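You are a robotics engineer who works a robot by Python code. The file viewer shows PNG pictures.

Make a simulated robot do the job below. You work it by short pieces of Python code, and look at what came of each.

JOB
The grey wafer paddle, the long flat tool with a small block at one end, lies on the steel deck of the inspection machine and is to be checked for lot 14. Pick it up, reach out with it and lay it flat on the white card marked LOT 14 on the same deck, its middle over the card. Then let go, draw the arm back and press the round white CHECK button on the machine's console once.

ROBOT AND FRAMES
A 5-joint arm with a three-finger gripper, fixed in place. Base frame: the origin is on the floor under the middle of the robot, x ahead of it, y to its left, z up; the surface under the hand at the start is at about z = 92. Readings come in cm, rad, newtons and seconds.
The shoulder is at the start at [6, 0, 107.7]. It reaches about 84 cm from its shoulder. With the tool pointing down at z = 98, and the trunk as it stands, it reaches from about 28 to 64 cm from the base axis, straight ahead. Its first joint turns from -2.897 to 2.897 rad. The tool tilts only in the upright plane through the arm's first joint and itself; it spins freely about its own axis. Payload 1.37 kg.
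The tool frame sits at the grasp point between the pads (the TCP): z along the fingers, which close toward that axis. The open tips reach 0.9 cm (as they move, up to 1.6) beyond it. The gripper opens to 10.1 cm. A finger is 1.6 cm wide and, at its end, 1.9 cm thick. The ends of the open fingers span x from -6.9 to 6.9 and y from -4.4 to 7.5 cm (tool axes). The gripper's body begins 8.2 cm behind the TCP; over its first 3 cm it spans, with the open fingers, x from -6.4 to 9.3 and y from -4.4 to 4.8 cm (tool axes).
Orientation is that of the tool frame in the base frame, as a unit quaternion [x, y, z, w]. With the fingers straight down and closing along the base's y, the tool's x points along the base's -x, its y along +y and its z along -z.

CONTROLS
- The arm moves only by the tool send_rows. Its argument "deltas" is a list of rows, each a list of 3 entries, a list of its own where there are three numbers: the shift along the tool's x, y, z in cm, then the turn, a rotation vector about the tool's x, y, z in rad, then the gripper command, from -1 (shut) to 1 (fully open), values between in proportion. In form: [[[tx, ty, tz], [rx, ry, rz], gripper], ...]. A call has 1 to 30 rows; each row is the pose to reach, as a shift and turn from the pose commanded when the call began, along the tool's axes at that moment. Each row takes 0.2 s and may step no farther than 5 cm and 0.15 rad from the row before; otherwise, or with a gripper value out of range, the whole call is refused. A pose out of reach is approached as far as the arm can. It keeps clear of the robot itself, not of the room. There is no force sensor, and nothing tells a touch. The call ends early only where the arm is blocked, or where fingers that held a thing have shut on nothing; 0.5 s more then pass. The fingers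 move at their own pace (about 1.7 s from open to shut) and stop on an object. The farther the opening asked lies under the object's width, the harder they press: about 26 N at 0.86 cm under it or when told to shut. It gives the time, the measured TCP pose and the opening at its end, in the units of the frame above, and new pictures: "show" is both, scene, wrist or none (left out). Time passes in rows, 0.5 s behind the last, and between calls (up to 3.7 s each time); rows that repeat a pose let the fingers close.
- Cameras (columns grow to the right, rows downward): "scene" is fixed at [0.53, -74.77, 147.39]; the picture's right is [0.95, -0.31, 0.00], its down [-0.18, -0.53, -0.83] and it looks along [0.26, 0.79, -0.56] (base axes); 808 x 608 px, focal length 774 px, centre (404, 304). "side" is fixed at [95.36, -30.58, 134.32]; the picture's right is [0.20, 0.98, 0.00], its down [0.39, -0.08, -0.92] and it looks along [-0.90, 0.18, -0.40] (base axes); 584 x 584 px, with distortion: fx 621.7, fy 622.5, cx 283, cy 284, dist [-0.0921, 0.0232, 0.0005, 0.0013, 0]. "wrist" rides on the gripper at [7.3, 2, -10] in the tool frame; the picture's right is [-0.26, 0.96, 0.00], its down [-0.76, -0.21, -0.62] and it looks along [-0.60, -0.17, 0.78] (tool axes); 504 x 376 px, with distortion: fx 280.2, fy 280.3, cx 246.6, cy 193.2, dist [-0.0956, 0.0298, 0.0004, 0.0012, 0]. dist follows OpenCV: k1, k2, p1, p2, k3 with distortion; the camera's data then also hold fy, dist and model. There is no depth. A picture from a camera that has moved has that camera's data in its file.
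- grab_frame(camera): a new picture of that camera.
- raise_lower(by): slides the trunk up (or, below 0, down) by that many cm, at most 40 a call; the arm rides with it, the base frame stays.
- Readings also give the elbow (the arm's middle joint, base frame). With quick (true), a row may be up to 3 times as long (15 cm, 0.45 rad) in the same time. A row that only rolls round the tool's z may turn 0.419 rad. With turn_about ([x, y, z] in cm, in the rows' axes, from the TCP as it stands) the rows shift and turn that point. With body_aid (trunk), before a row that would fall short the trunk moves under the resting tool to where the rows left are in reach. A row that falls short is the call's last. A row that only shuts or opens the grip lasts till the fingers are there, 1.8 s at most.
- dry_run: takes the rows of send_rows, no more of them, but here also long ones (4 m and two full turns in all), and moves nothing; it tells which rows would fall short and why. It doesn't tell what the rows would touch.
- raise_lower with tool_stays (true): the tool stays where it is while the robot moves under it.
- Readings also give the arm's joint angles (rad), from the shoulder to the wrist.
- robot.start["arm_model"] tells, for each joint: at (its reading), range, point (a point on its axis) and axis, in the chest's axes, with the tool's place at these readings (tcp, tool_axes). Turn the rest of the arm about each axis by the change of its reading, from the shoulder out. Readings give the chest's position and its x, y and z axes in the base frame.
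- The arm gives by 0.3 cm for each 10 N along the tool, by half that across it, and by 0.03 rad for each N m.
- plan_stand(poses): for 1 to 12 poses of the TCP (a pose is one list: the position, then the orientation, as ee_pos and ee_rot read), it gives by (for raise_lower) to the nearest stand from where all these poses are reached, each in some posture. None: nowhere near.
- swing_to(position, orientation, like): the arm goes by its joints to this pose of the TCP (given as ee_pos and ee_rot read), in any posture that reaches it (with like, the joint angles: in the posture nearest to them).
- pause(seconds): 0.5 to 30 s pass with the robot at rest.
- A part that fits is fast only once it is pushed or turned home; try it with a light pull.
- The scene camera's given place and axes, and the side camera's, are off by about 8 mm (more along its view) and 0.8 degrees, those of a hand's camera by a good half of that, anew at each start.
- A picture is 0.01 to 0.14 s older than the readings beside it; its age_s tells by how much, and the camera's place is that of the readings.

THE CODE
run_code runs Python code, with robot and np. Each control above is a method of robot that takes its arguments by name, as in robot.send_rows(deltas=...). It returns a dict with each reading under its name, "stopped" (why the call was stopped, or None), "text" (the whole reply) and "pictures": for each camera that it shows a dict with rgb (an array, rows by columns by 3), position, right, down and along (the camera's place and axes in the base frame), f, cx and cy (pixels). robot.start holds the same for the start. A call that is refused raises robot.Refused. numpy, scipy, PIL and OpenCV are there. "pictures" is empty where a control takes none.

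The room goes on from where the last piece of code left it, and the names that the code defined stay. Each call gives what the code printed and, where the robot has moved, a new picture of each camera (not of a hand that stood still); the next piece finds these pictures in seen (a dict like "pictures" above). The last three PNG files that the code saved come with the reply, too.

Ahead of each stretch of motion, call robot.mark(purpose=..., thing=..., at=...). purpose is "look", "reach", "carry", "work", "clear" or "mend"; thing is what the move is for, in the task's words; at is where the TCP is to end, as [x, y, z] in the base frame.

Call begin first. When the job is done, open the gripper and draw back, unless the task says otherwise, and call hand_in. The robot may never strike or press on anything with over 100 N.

Request:
begin()

```text
The code runs in /workdir/runs/start0.
t: 0.0
ee_pos: [41.03, 2.43, 122.04]
ee_rot: [0.0, 1.0, 0.001, 0.0]
grip_width: 9.86
joint angles: [-0.07, 0.164, 0.0, 1.342, 0.0, 1.634, 0.07]
elbow: [15.06, 0.69, 140.28]
trunk travel left (down, up): [-47.6, 11.4]
chest position: [-0.09, 0.15, 107.66]
chest axes: [[1.0, -0.0002, 0.0003], [0.0002, 1.0, -0.0007], [-0.0003, 0.0007, 1.0]]
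at 0 s; pictures: scene, wrist, side
```

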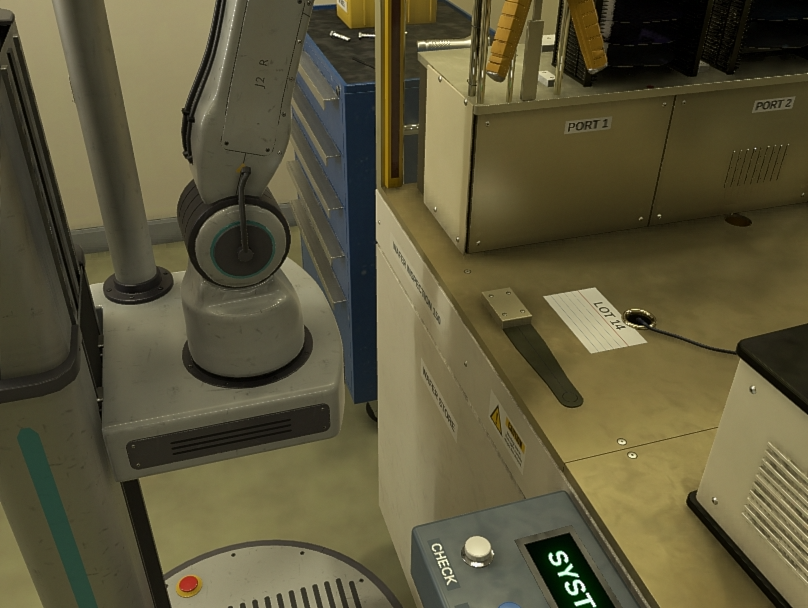

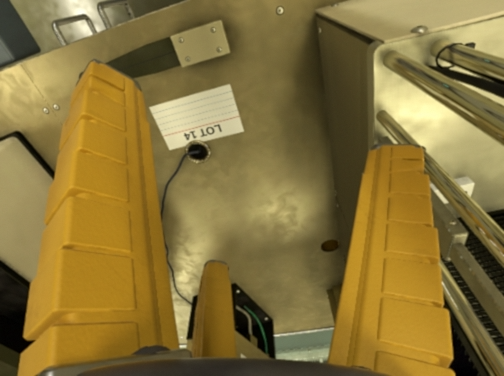

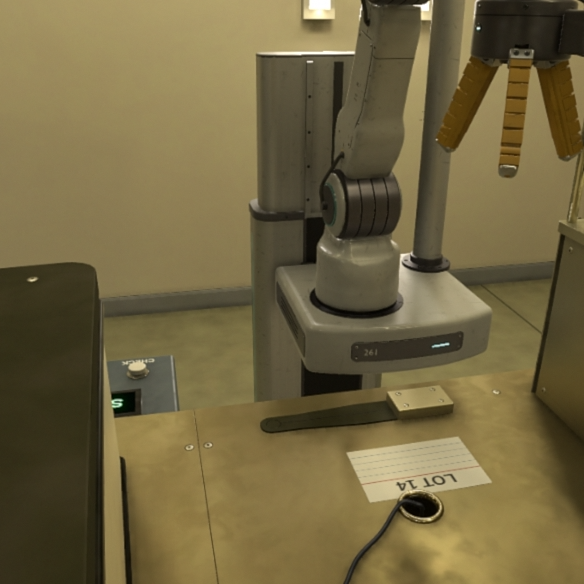

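```python
from PIL import Image
import cv2
s=robot.start
print(s.keys())
for k,v in s.items():
    if k!='pictures': print(k,v)
for n,p in s['pictures'].items():
    print(n,{k:v for k,v in p.items() if k!='rgb'})
P0=s['pictures']
def crop(p,box,sc,name):
    im=Image.fromarray(p['rgb']).crop(box); im=im.resize((im.width*sc,im.height*sc),Image.BICUBIC); im.save(name)
crop(P0['scene'],(460,260,680,430),5,'a.png')
crop(P0['side'],(245,365,505,535),4,'b.png')
crop(P0['wrist'],(60,0,290,180),5,'c.png')
```

```text
dict_keys(['stopped', 'text', 't', 'ee_pos', 'ee_rot', 'grip_width', 'joint angles', 'elbow', 'trunk travel left (down, up)', 'chest position', 'chest axes', 'pictures', 'arm_model'])
stopped None
text t: 0.0
ee_pos: [41.03, 2.43, 122.04]
ee_rot: [0.0, 1.0, 0.001, 0.0]
grip_width: 9.86
joint angles: [-0.07, 0.164, 0.0, 1.342, 0.0, 1.634, 0.07]
elbow: [15.06, 0.69, 140.28]
trunk travel left (down, up): [-47.6, 11.4]
chest position: [-0.09, 0.15, 107.66]
chest axes: [[1.0, -0.0002, 0.0003], [0.0002, 1.0, -0.0007], [-0.0003, 0.0007, 1.0]]
t 0.0
ee_pos [41.03, 2.43, 122.04]
ee_rot [0.0, 1.0, 0.001, 0.0]
grip_width 9.86
joint angles [-0.07, 0.164, 0.0, 1.342, 0.0, 1.634, 0.07]
elbow [15.06, 0.69, 140.28]
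trunk travel left (down, up) [-47.6, 11.4]
chest position [-0.09, 0.15, 107.66]
chest axes [[1.0, -0.0002, 0.0003], [0.0002, 1.0, -0.0007], [-0.0003, 0.0007, 1.0]]
arm_model {'at': [-0.06964, 0.16493, 0.0, 1.34233, 0.0, 1.6345, 0.06981], 'range': [[-2.86234, 2.86234], [-1.46608, 2.05949], [0.0, 0.0], [0.03491, 2.56563], [0.0, 0.0], [-2.00713, 2.00713], [-3.00197, 3.00197]], 'point': [[6.03, -0.07, -15.63], [6.03, -0.08, 0.01], [7.7, 0.03, 10.0], [15.02, 0.52, 32.75], [23.19, 1.09, 36.78], [41.01, 2.33, 37.91], [41.0, 2.34, 30.91]], 'axis': [[-0.0003, 0.0007, -1.0], [-0.0696, 0.9976, 0.0008], [0.0, 0.0, 0.0], [-0.0696, 0.9976, 0.0008], [0.0, 0.0, 0.0], [-0.0696, 0.9976, 0.0008], [-0.0003, 0.0007, -1.0]], 'slides': [False, False, False, False, False, False, False], 'tcp': [41.0, 2.35, 14.42], 'tool_axes': [[-1.0, 0.0001, 0.0003], [0.0001, 1.0, 0.0007], [-0.0003, 0.0007, -1.0]]}
scene {'position': array([  0.53, -74.77, 147.39]), 'right': array([ 0.9498, -0.3129,  0.    ]), 'down': array([-0.1751, -0.5314, -0.8288]), 'along': array([ 0.2594,  0.7872, -0.5595]), 'f': 773.7, 'cx': 404.0, 'cy': 304.0, 'age_s': 0.046}
wrist {'position': array([ 33.65,   4.51, 132.17]), 'right': array([ 2.650e-01,  9.643e-01, -3.000e-04]), 'down': array([ 0.7549, -0.2072,  0.6222]), 'along': array([ 0.5999, -0.1651, -0.7828]), 'f': 280.2, 'cx': 246.6, 'cy': 193.2, 'fy': 280.3, 'dist': array([-0.0956,  0.0298,  0.0004,  0.0012,  0.    ]), 'model': 'radial', 'age_s': 0.048}
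side {'position': array([ 95.36, -30.58, 134.32]), 'right': array([0.2013, 0.9795, 0.    ]), 'down': array([ 0.3901, -0.0802, -0.9173]), 'along': array([-0.8985,  0.1846, -0.3983]), 'f': 621.7, 'cx': 283.0, 'cy': 284.0, 'fy': 622.5, 'dist': array([-0.0921,  0.0232,  0.0005,  0.0013,  0.    ]), 'model': 'radial', 'age_s': 0.031}
at 0 s; pictures: a.png, b.png, c.png
```

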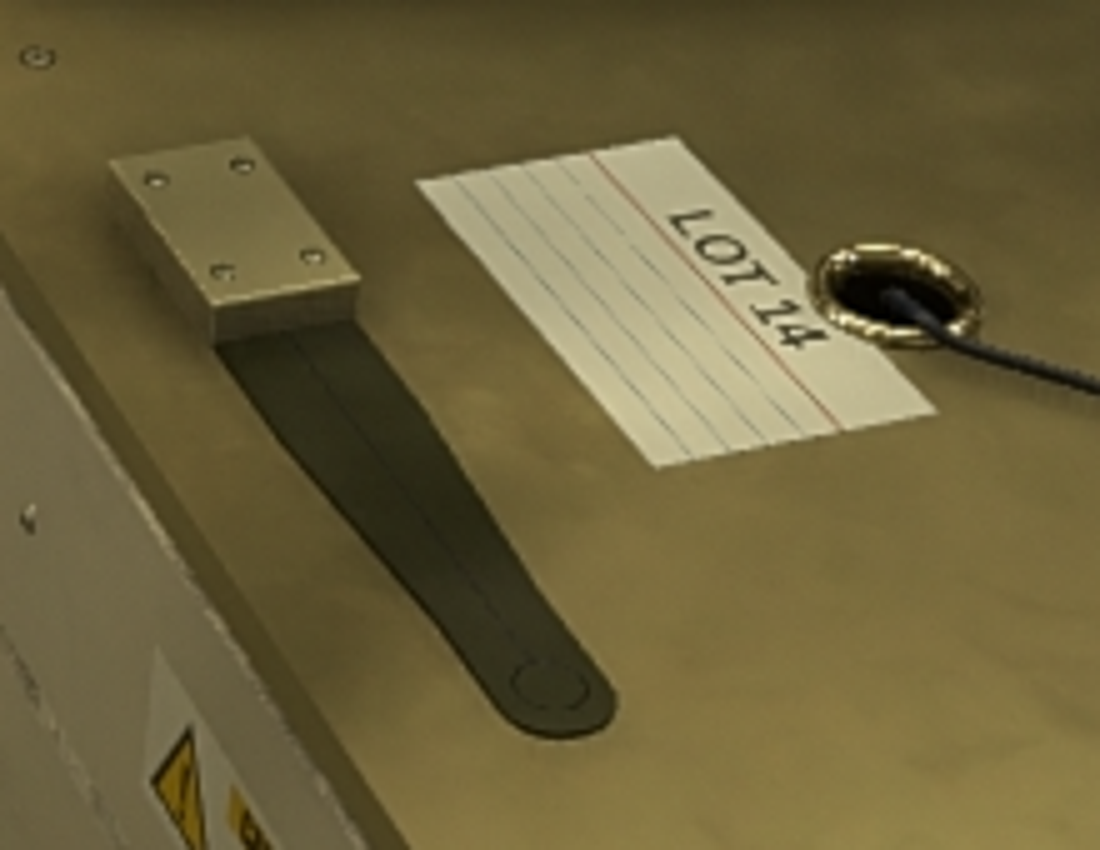

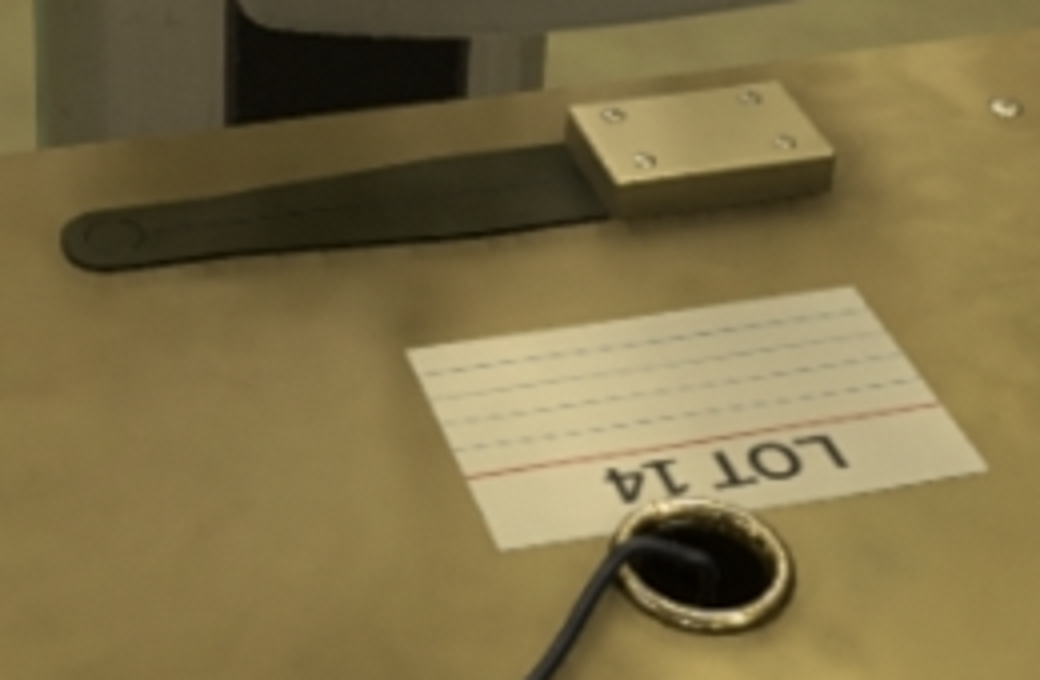

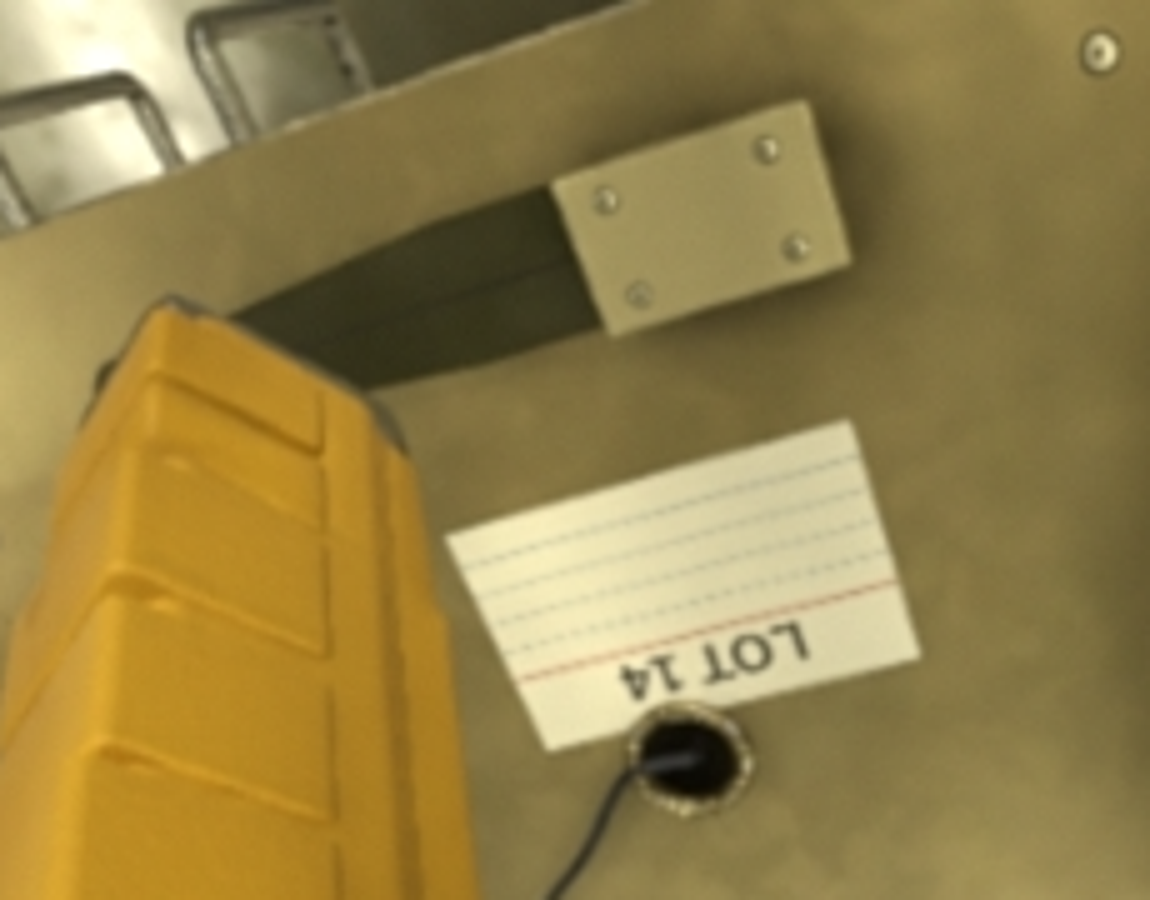

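```python
crop(P0['scene'],(400,420,680,608),4,'a.png')
crop(P0['side'],(90,335,240,465),7,'b.png')
crop(P0['wrist'],(0,0,504,376),3,'c.png')
```

```text
at 0 s; pictures: a.png, b.png, c.png
```

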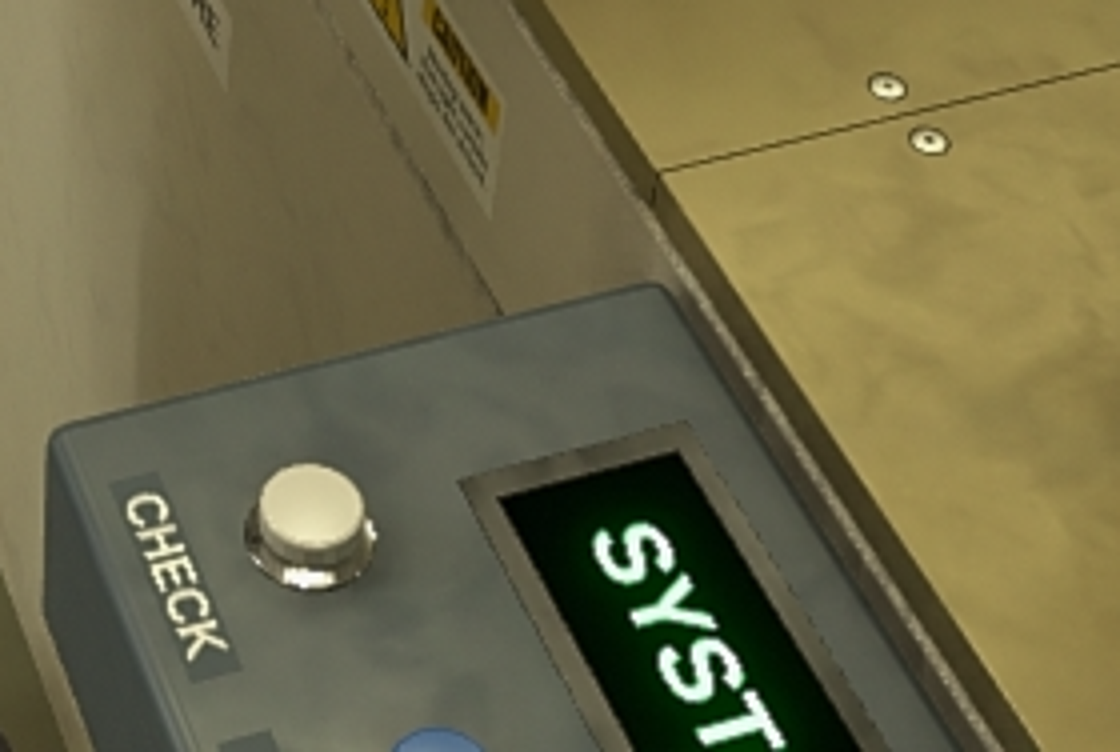

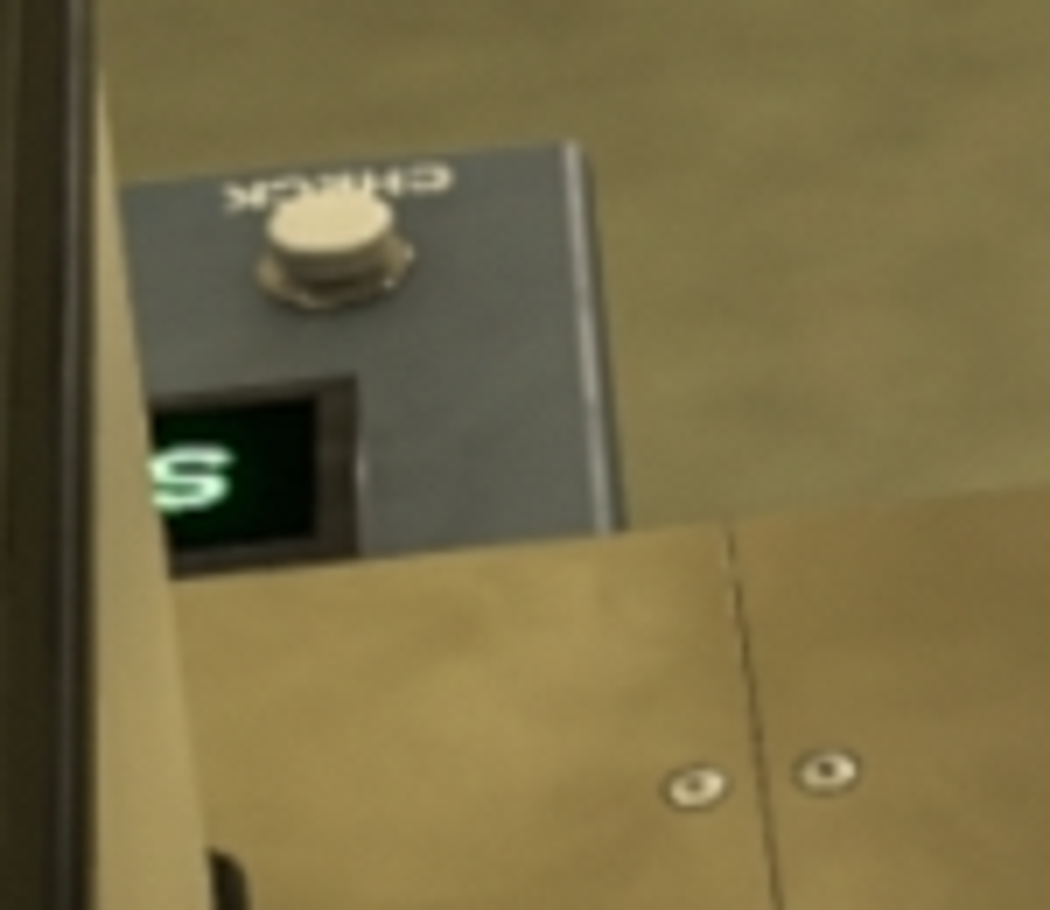

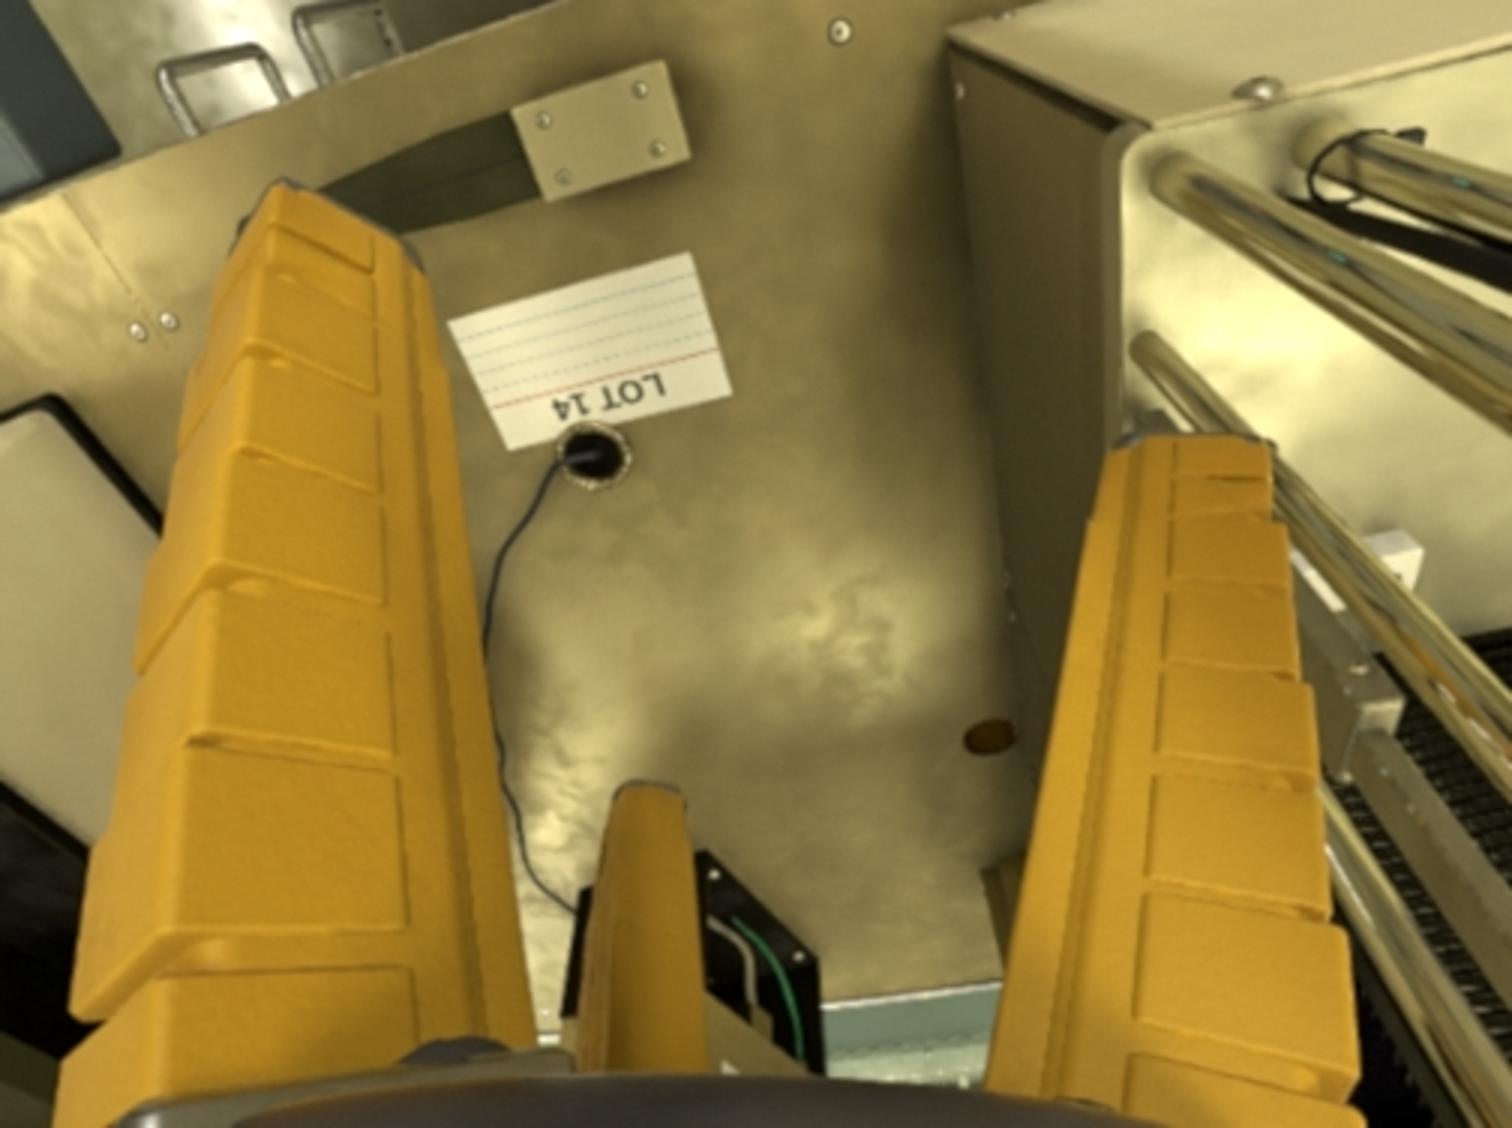

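```python
crop(P0['scene'],(400,0,680,280),4,'a.png')
crop(P0['side'],(410,0,584,250),5,'b.png')
crop(P0['scene'],(0,0,808,608),2,'c.png')
```

```text
at 0 s; pictures: a.png, b.png, c.png
```

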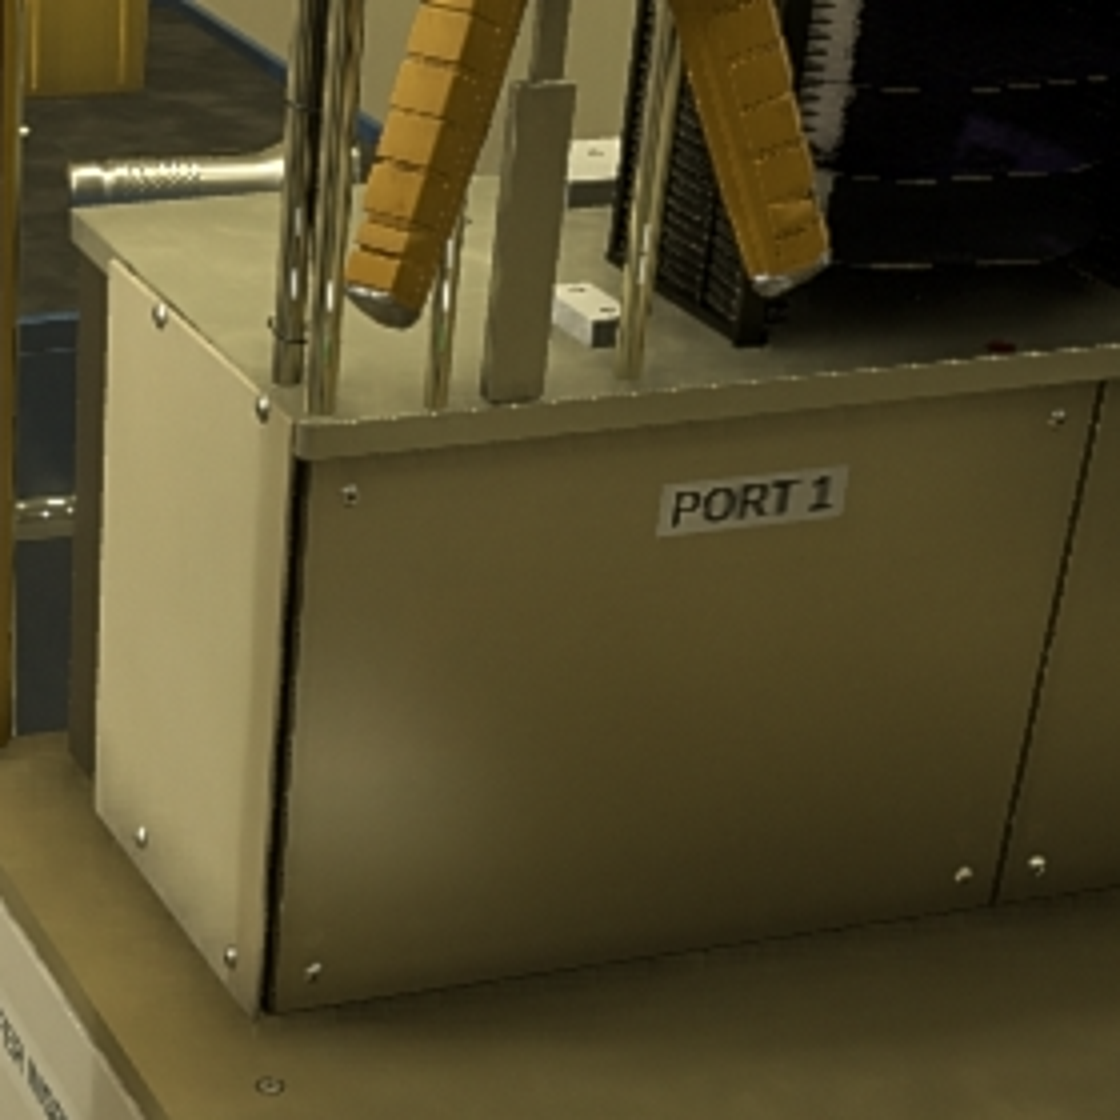

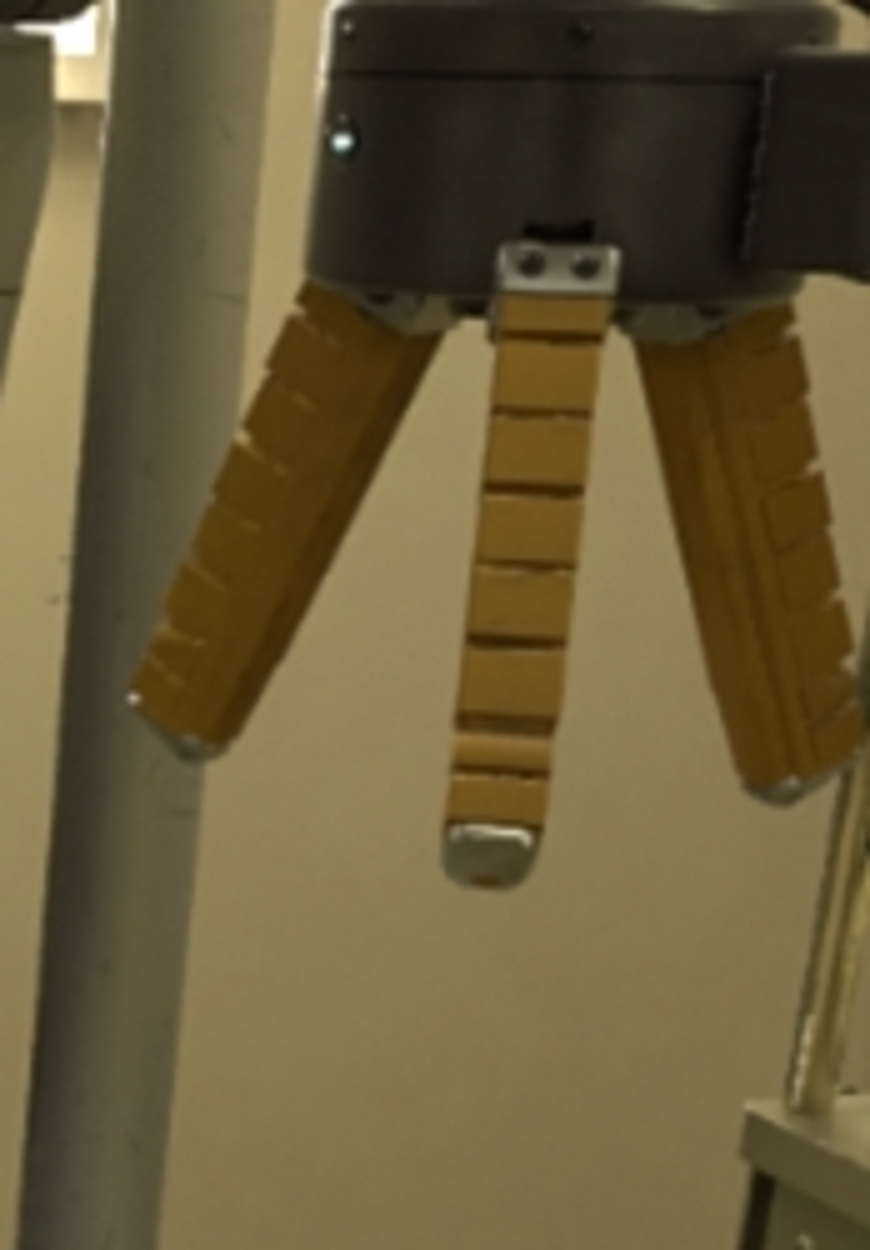

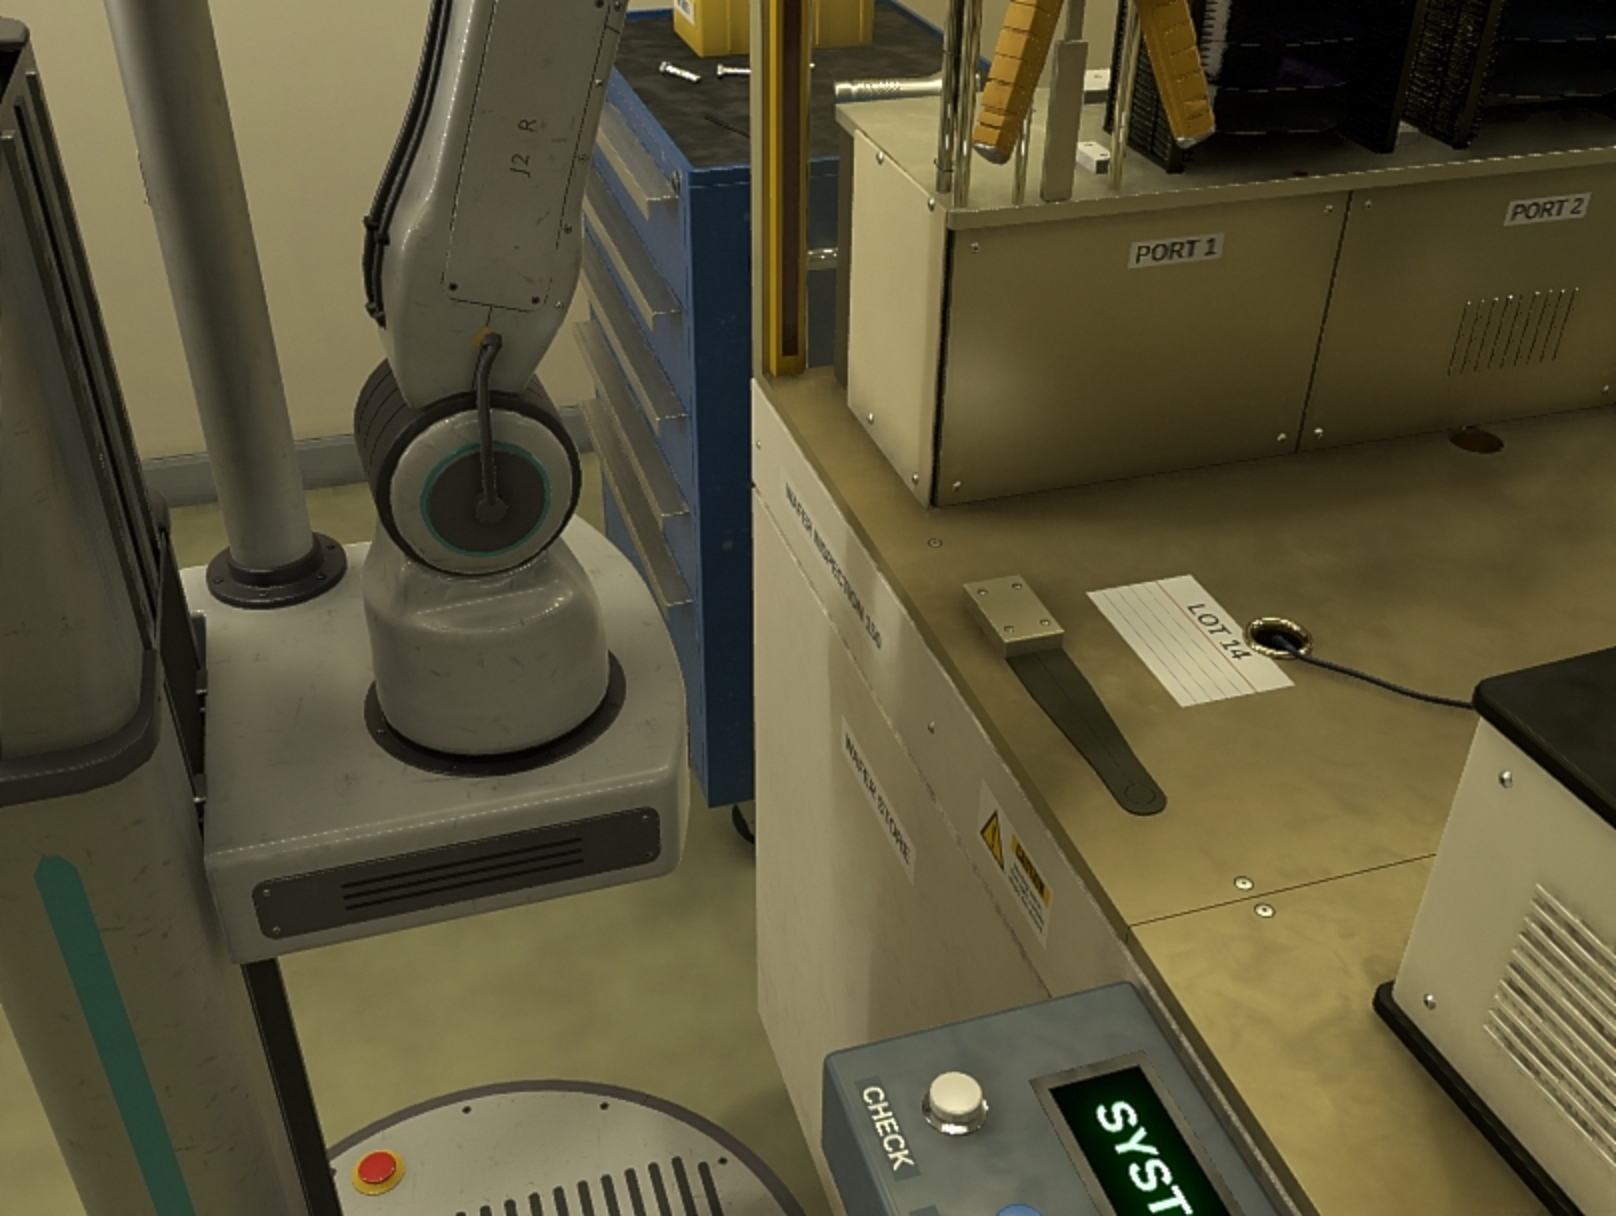

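```python
from scipy.spatial.transform import Rotation as Ro
from scipy.optimize import least_squares
np.set_printoptions(precision=2,suppress=True,linewidth=150)
def cam(p):
    R=np.array([p['right'],p['down'],p['along']]).T
    u,_,vt=np.linalg.svd(R);R=u@vt
    return dict(R=R,t=np.array(p['position'],float),K=np.array([[p['f'],0,p['cx']],[0,p.get('fy',p['f']),p['cy']],[0,0,1.]]),d=np.array(p.get('dist',np.zeros(5)),float))
def adj(c,x):
    c=dict(c); c['t']=c['t']+c['R']@x[:3]; c['R']=c['R']@Ro.from_rotvec(x[3:6]).as_matrix(); return c
def proj(c,X):
    X=np.atleast_2d(X).astype(float); Y=(X-c['t'])@c['R']
    return cv2.projectPoints(Y,np.zeros(3),np.zeros(3),c['K'],c['d'])[0].reshape(-1,2)
def ray(c,uv):
    n=cv2.undistortPoints(np.array([[uv]],float),c['K'],c['d']).ravel()
    v=c['R']@np.array([n[0],n[1],1]); return v/np.linalg.norm(v)
def onz(c,uv,z):
    v=ray(c,uv); return c['t']+v*(z-c['t'][2])/v[2]
def tri(l):
    A=np.zeros((3,3));b=np.zeros(3)
    for c,uv in l:
        v=ray(c,uv);M=np.eye(3)-np.outer(v,v);A+=M;b+=M@c['t']
    return np.linalg.solve(A,b)
C={'scene':cam(P0['scene']),'side':cam(P0['side']),'w0':cam(P0['wrist'])}
def mk(ox,oy,sc): return lambda x,y:(ox+x/sc,oy+y/sc)
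a=mk(460,260,5);b=mk(245,365,4);c=mk(60,0,5);a2=mk(400,420,4);b2=mk(90,335,7);c2=mk(0,0,3);a3=mk(400,0,4);b3=mk(410,0,5)
obs={
'card_nl':{'scene':a(415,182),'side':b(853,287),'w0':c(849,418)},
'card_fl':{'scene':a(677,136),'side':b(989,469),'w0':c(921,658)},
'card_fr':{'scene':a(938,412),'side':b(501,550),'w0':c(548,752)},
'card_nr':{'scene':a(657,468),'side':b(405,350),'w0':c(445,536)},
'blk_nl':{'scene':a(108,162),'side':b(779,81),'w0':c(807,100)},
'blk_fl':{'scene':a(248,138),'side':b(835,154),'w0':c(851,263)},
'blk_fr':{'scene':a(361,278),'side':b(618,185),'w0':c(612,336)},
'blk_nr':{'scene':a(213,305),'side':b(567,107),'w0':c(552,183)},
's1':{'scene':a(156,180),'side':b(751,97),'w0':c(766,149)},
's2':{'scene':a(242,165),'side':b(785,142),'w0':c(796,247)},
's3':{'scene':a(313,257),'side':b(644,161),'w0':c(639,295)},
's4':{'scene':a(223,273),'side':b(613,115),'w0':c(606,200)},
'dscrewL':{'scene':a(37,57),'side':b(1005,108),'w0':c(1100,52)},
'dscrewA':{'scene':a2(887,87),'side':b2(827,771),'w0':c2(169,321)},
'dscrewB':{'scene':a2(929,141),'side':b2(696,787),'w0':c2(138,331)},
'seam':{'scene':a2(660,172),'side':b2(729,521),'w0':c2(60,191)},
'ring':{'scene':a(550,684),'side':b(113,235)},
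'grom':{'scene':a(896,293),'side':b(703,563),'w0':c(691,758)},
'btn':{'scene':a2(312,504),'side':b2(330,222)},
'scr1':{'scene':a2(498,498),'side':b2(316,396)},
'scr2':{'scene':a2(678,451),'side':b2(314,536)},
'scr3':{'scene':a2(458,481),'side':b2(356,374)},
'f1':{'scene':a3(383,312),'side':b3(188,750)},
'f2':{'scene':a3(785,285),'side':b3(490,865)},
}
def ba(obs,flat=('card_nl','card_fl','card_fr','card_nr','seam'),extra=None,verbose=True):
    names=list(obs); X0=np.array([tri([(C[k],uv) for k,uv in obs[n].items()]) for n in names])
    def cams(x):
        return {k:adj(C[k],x[0:6] if k=='scene' else x[6:12] if k=='side' else x[12:18]) for k in C}
    def f(x):
        cs=cams(x);X=x[18:].reshape(-1,3);r=[]
        for n,P in zip(names,X):
            for k,uv in obs[n].items(): r+=list((proj(cs[k],P)[0]-uv)/(1.5 if n[0]=='f' else 0.4))
        sg=np.array([.45,.45,.7,.008,.008,.008])
        r+=list(x[:6]/sg)+list(x[6:12]/sg)+list(x[12:18]/(sg*.55))
        D=dict(zip(names,X))
        z=np.array([D[n][2] for n in flat]); r+=list((z-z.mean())/.03)
        z=np.array([D[n][2] for n in ('dscrewL','dscrewA','dscrewB')]); r+=list((z-z.mean())/.03)
        if extra: r+=list(extra(D))
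        return np.array(r)
    so=least_squares(f,np.r_[np.zeros(18),X0.ravel()],loss='soft_l1',f_scale=2)
    x=so.x; cov=np.linalg.inv(so.jac.T@so.jac); sd=np.sqrt(np.diag(cov))[18:].reshape(-1,3)
    cs=cams(x);D=dict(zip(names,x[18:].reshape(-1,3)))
    if verbose:
        print('cost',so.cost); print(x[:18].reshape(3,6)*[1,1,1,57.3,57.3,57.3])
        for i,n in enumerate(names): print(n,D[n],'raw',X0[i],'sd',sd[i],'res',np.array([np.linalg.norm(proj(cs[k],D[n])[0]-uv) for k,uv in obs[n].items()]))
    return cs,D,x[:18]
def ex(D):
    m=(D['f1']+D['f2'])/2
    return [(m[0]-41.03)/.2,(D['f1'][2]-D['f2'][2])/.2,(m[2]-121.3)/.3, ((m[1]-2.43)+np.linalg.norm(D['f1']-D['f2'])/2*np.tan(np.pi/6))/.25]
CS,D,XC=ba(obs,extra=ex)
```

```text
cost 14.169788576641366
[[ 0.41  0.1  -0.19  0.07  0.01 -0.71]
 [-0.47  0.33  1.31  0.5   0.37  0.3 ]
 [ 0.07 -0.16 -0.36  0.11 -0.   -0.01]]
card_nl [44.37 -0.82 92.18] raw [44.53 -0.61 91.78] sd [0.21 0.2  0.3 ] res [0.04 0.38 0.34]
card_fl [51.99 -0.9  92.21] raw [52.23 -0.65 91.81] sd [0.23 0.2  0.3 ] res [0.18 0.24 0.31]
card_fr [ 51.91 -13.55  92.2 ] raw [ 52.09 -13.39  91.76] sd [0.23 0.2  0.3 ] res [0.23 0.23 0.43]
card_nr [ 44.31 -13.52  92.2 ] raw [ 44.43 -13.39  91.78] sd [0.21 0.2  0.3 ] res [0.23 0.15 0.17]
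blk_nl [36.25  0.64 93.48] raw [36.37  0.81 93.14] sd [0.2 0.2 0.3] res [0.24 0.21 0.11]
blk_fl [40.15  0.57 93.47] raw [40.3   0.76 93.13] sd [0.2 0.2 0.3] res [0.13 0.08 0.09]
blk_fr [40.16 -6.06 93.47] raw [40.28 -5.9  93.12] sd [0.2  0.19 0.3 ] res [0.15 0.16 0.18]
blk_nr [36.21 -6.08 93.52] raw [36.31 -5.94 93.18] sd [0.2  0.19 0.3 ] res [0.16 0.08 0.16]
s1 [37.01 -0.64 93.58] raw [37.14 -0.47 93.25] sd [0.2 0.2 0.3] res [0.22 0.24 0.08]
s2 [39.4  -0.65 93.57] raw [39.53 -0.47 93.23] sd [0.2 0.2 0.3] res [0.07 0.08 0.06]
s3 [39.37 -4.97 93.56] raw [39.49 -4.81 93.21] sd [0.2  0.19 0.3 ] res [0.03 0.06 0.06]
s4 [36.97 -4.94 93.56] raw [37.08 -4.79 93.21] sd [0.2  0.19 0.3 ] res [0.12 0.14 0.17]
dscrewL [37.26  7.83 92.16] raw [37.42  8.06 91.81] sd [0.21 0.22 0.31] res [0.17 0.24 0.07]
dscrewA [ 40.02 -27.47  92.17] raw [ 40.08 -27.46  91.71] sd [0.22 0.24 0.3 ] res [0.05 0.13 0.15]
dscrewB [ 40.   -29.46  92.16] raw [ 40.05 -29.46  91.69] sd [0.22 0.25 0.3 ] res [0.09 0.09 0.14]
seam [ 33.08 -28.42  92.2 ] raw [ 33.1  -28.44  91.76] sd [0.22 0.25 0.3 ] res [0.24 0.31 0.11]
ring [ 38.07 -20.01  92.48] raw [ 37.84 -19.71  91.75] sd [0.21 0.22 0.3 ] res [0.14 0.14]
grom [53.47 -9.12 92.32] raw [53.66 -8.91 91.86] sd [0.23 0.19 0.3 ] res [0.32 0.15 0.36]
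btn [ 21.23 -34.92  91.87] raw [ 20.87 -34.91  91.28] sd [0.25 0.29 0.32] res [0.13 0.2 ]
scr1 [ 25.65 -35.28  90.86] raw [ 25.31 -35.25  90.19] sd [0.24 0.29 0.32] res [0.09 0.13]
scr2 [ 30.13 -35.31  90.87] raw [ 29.82 -35.27  90.15] sd [0.23 0.28 0.32] res [0.02 0.03]
scr3 [ 25.   -34.56  90.83] raw [ 24.66 -34.53  90.17] sd [0.24 0.28 0.32] res [0.11 0.17]
f1 [ 35.23  -0.85 121.5 ] raw [ 35.2   -0.57 121.42] sd [0.21 0.21 0.23] res [1.27 1.14]
f2 [ 47.07  -1.01 121.53] raw [ 47.15  -0.65 121.4 ] sd [0.21 0.21 0.22] res [1.42 1.45]
at 0 s; pictures: none, as the robot has not moved
```

```python
print('port corner',onz(CS['scene'],a3(262,1018),92.2),onz(CS['scene'],a3(995,905),92.2))
print('tip',onz(CS['scene'],a(575,737),92.45),onz(CS['side'],b(61,240),92.45))
last=s
RD=Ro.from_quat([0,1,0,0])
def pose(r): return np.array(r['ee_pos'],float),Ro.from_quat(r['ee_rot'])
def rows_from(pts,rots,gs,base=None):
    p,R=base if base is not None else pose(last)
    return [[list(map(float,R.inv().apply(np.array(q)-p))),list(map(float,(R.inv()*Q).as_rotvec())),float(g)] for q,Q,g in zip(pts,rots,gs)]
def ease(n): 
    u=np.arange(1,n+1)/n; return u*u*(3-2*u)
def G(w): return 2*w/10.1-1
p,R=pose(last); T=np.array([38.2,-2.1,99.0]); e=ease(10)
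exy=np.minimum(1,e*1.0+0.35*e*(1-e)*2)
pts=[np.r_[p[:2]+(T[:2]-p[:2])*v,p[2]+(T[2]-p[2])*u] for u,v in zip(e,exy)]
rows=rows_from(pts,[RD]*10,1+(G(7.6)-1)*e)
print(robot.dry_run(deltas=rows)['text'])
print(robot.plan_stand(poses=[[38.2,-2.1,93.8,0,1,0,0],[48.2,0.6,93.8,0,1,0,0],[21.2,-34.9,92.5,0,1,0,0],[21.2,-34.9,105,0,1,0,0]])['text'])
robot.mark(purpose='reach',thing='grey wafer paddle',at=[38.2,-2.1,93.9])
last=robot.send_rows(deltas=rows); print(last['text'])
```

```text
port corner [38.68 12.15 92.2 ] [68.37 11.99 92.2 ]
tip [ 37.78 -21.67  92.45] [ 37.98 -21.47  92.45]
every row is in reach
by: 0.0
t: 2.4
ee_pos: [37.99, -1.97, 99.18]
ee_rot: [0.0, 1.0, 0.001, 0.0]
grip_width: 7.54
joint angles: [0.066, 0.248, 0.0, 2.147, 0.0, 0.747, -0.066]
elbow: [17.72, -0.77, 139.15]
joints allow a turn about the tool's z of: [2.967, -2.793]
trunk travel left (down, up): [-47.6, 11.4]
chest position: [-0.08, 0.14, 107.66]
chest axes: [[1.0, 0.0, 0.0003], [0.0, 1.0, -0.0006], [-0.0003, 0.0006, 1.0]]
at 2 s; pictures: scene, wrist, side
```

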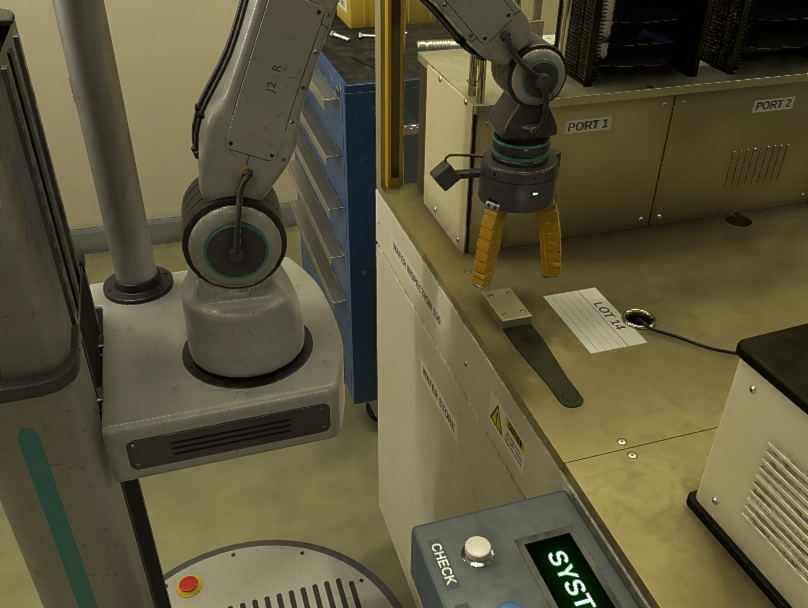

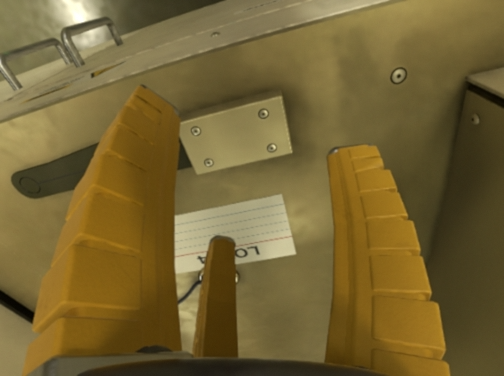

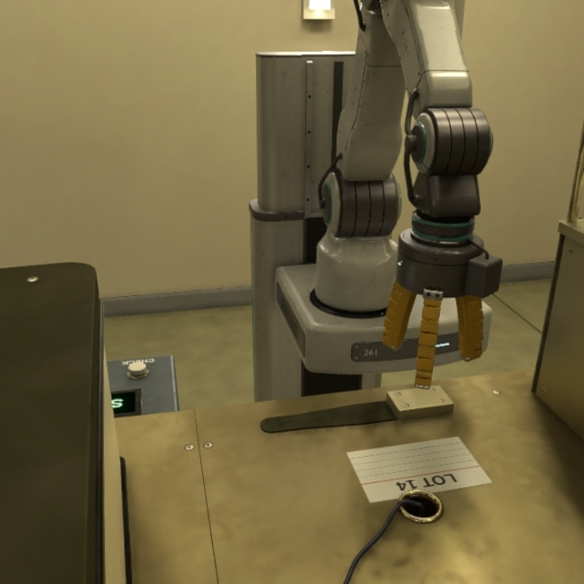

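```python
P1=dict(seen); print({k:v for k,v in P1['wrist'].items() if k!='rgb'})
C['w1']=cam(P1['wrist'])
cw=adj(C['w1'],XC[12:])
for n in ['s1','s2','s3','s4','blk_nl','blk_fl','blk_fr','card_nl','card_fl','dscrewL','ring']: print(n,(proj(cw,D[n])[0]-[0,50])*3.5)
im=Image.fromarray(P1['wrist']['rgb']).crop((0,50,440,300)).resize((1540,875),Image.BICUBIC); im.save('c.png')
crop(P1['scene'],(450,180,590,340),7,'a.png')
crop(P1['side'],(370,250,510,430),6,'b.png')
```

```text
{'position': array([ 30.65,  -0.04, 109.28]), 'right': array([ 0.26,  0.96, -0.  ]), 'down': array([ 0.76, -0.21,  0.62]), 'along': array([ 0.6 , -0.16, -0.78]), 'f': 280.2, 'cx': 246.6, 'cy': 193.2, 'fy': 280.3, 'dist': array([-0.1 ,  0.03,  0.  ,  0.  ,  0.  ]), 'model': 'radial', 'age_s': 0.024}
s1 [924.   230.95]
s2 [952.8  348.84]
s3 [731.61 399.6 ]
s4 [687.71 288.95]
blk_nl [988.86 167.39]
blk_fl [1024.69  365.6 ]
blk_fr [694.06 442.1 ]
card_nl [987.17 507.42]
card_fl [1035.71  718.83]
dscrewL [1394.75   98.21]
ring [104.32 479.25]
at 2 s; pictures: c.png, a.png, b.png
```

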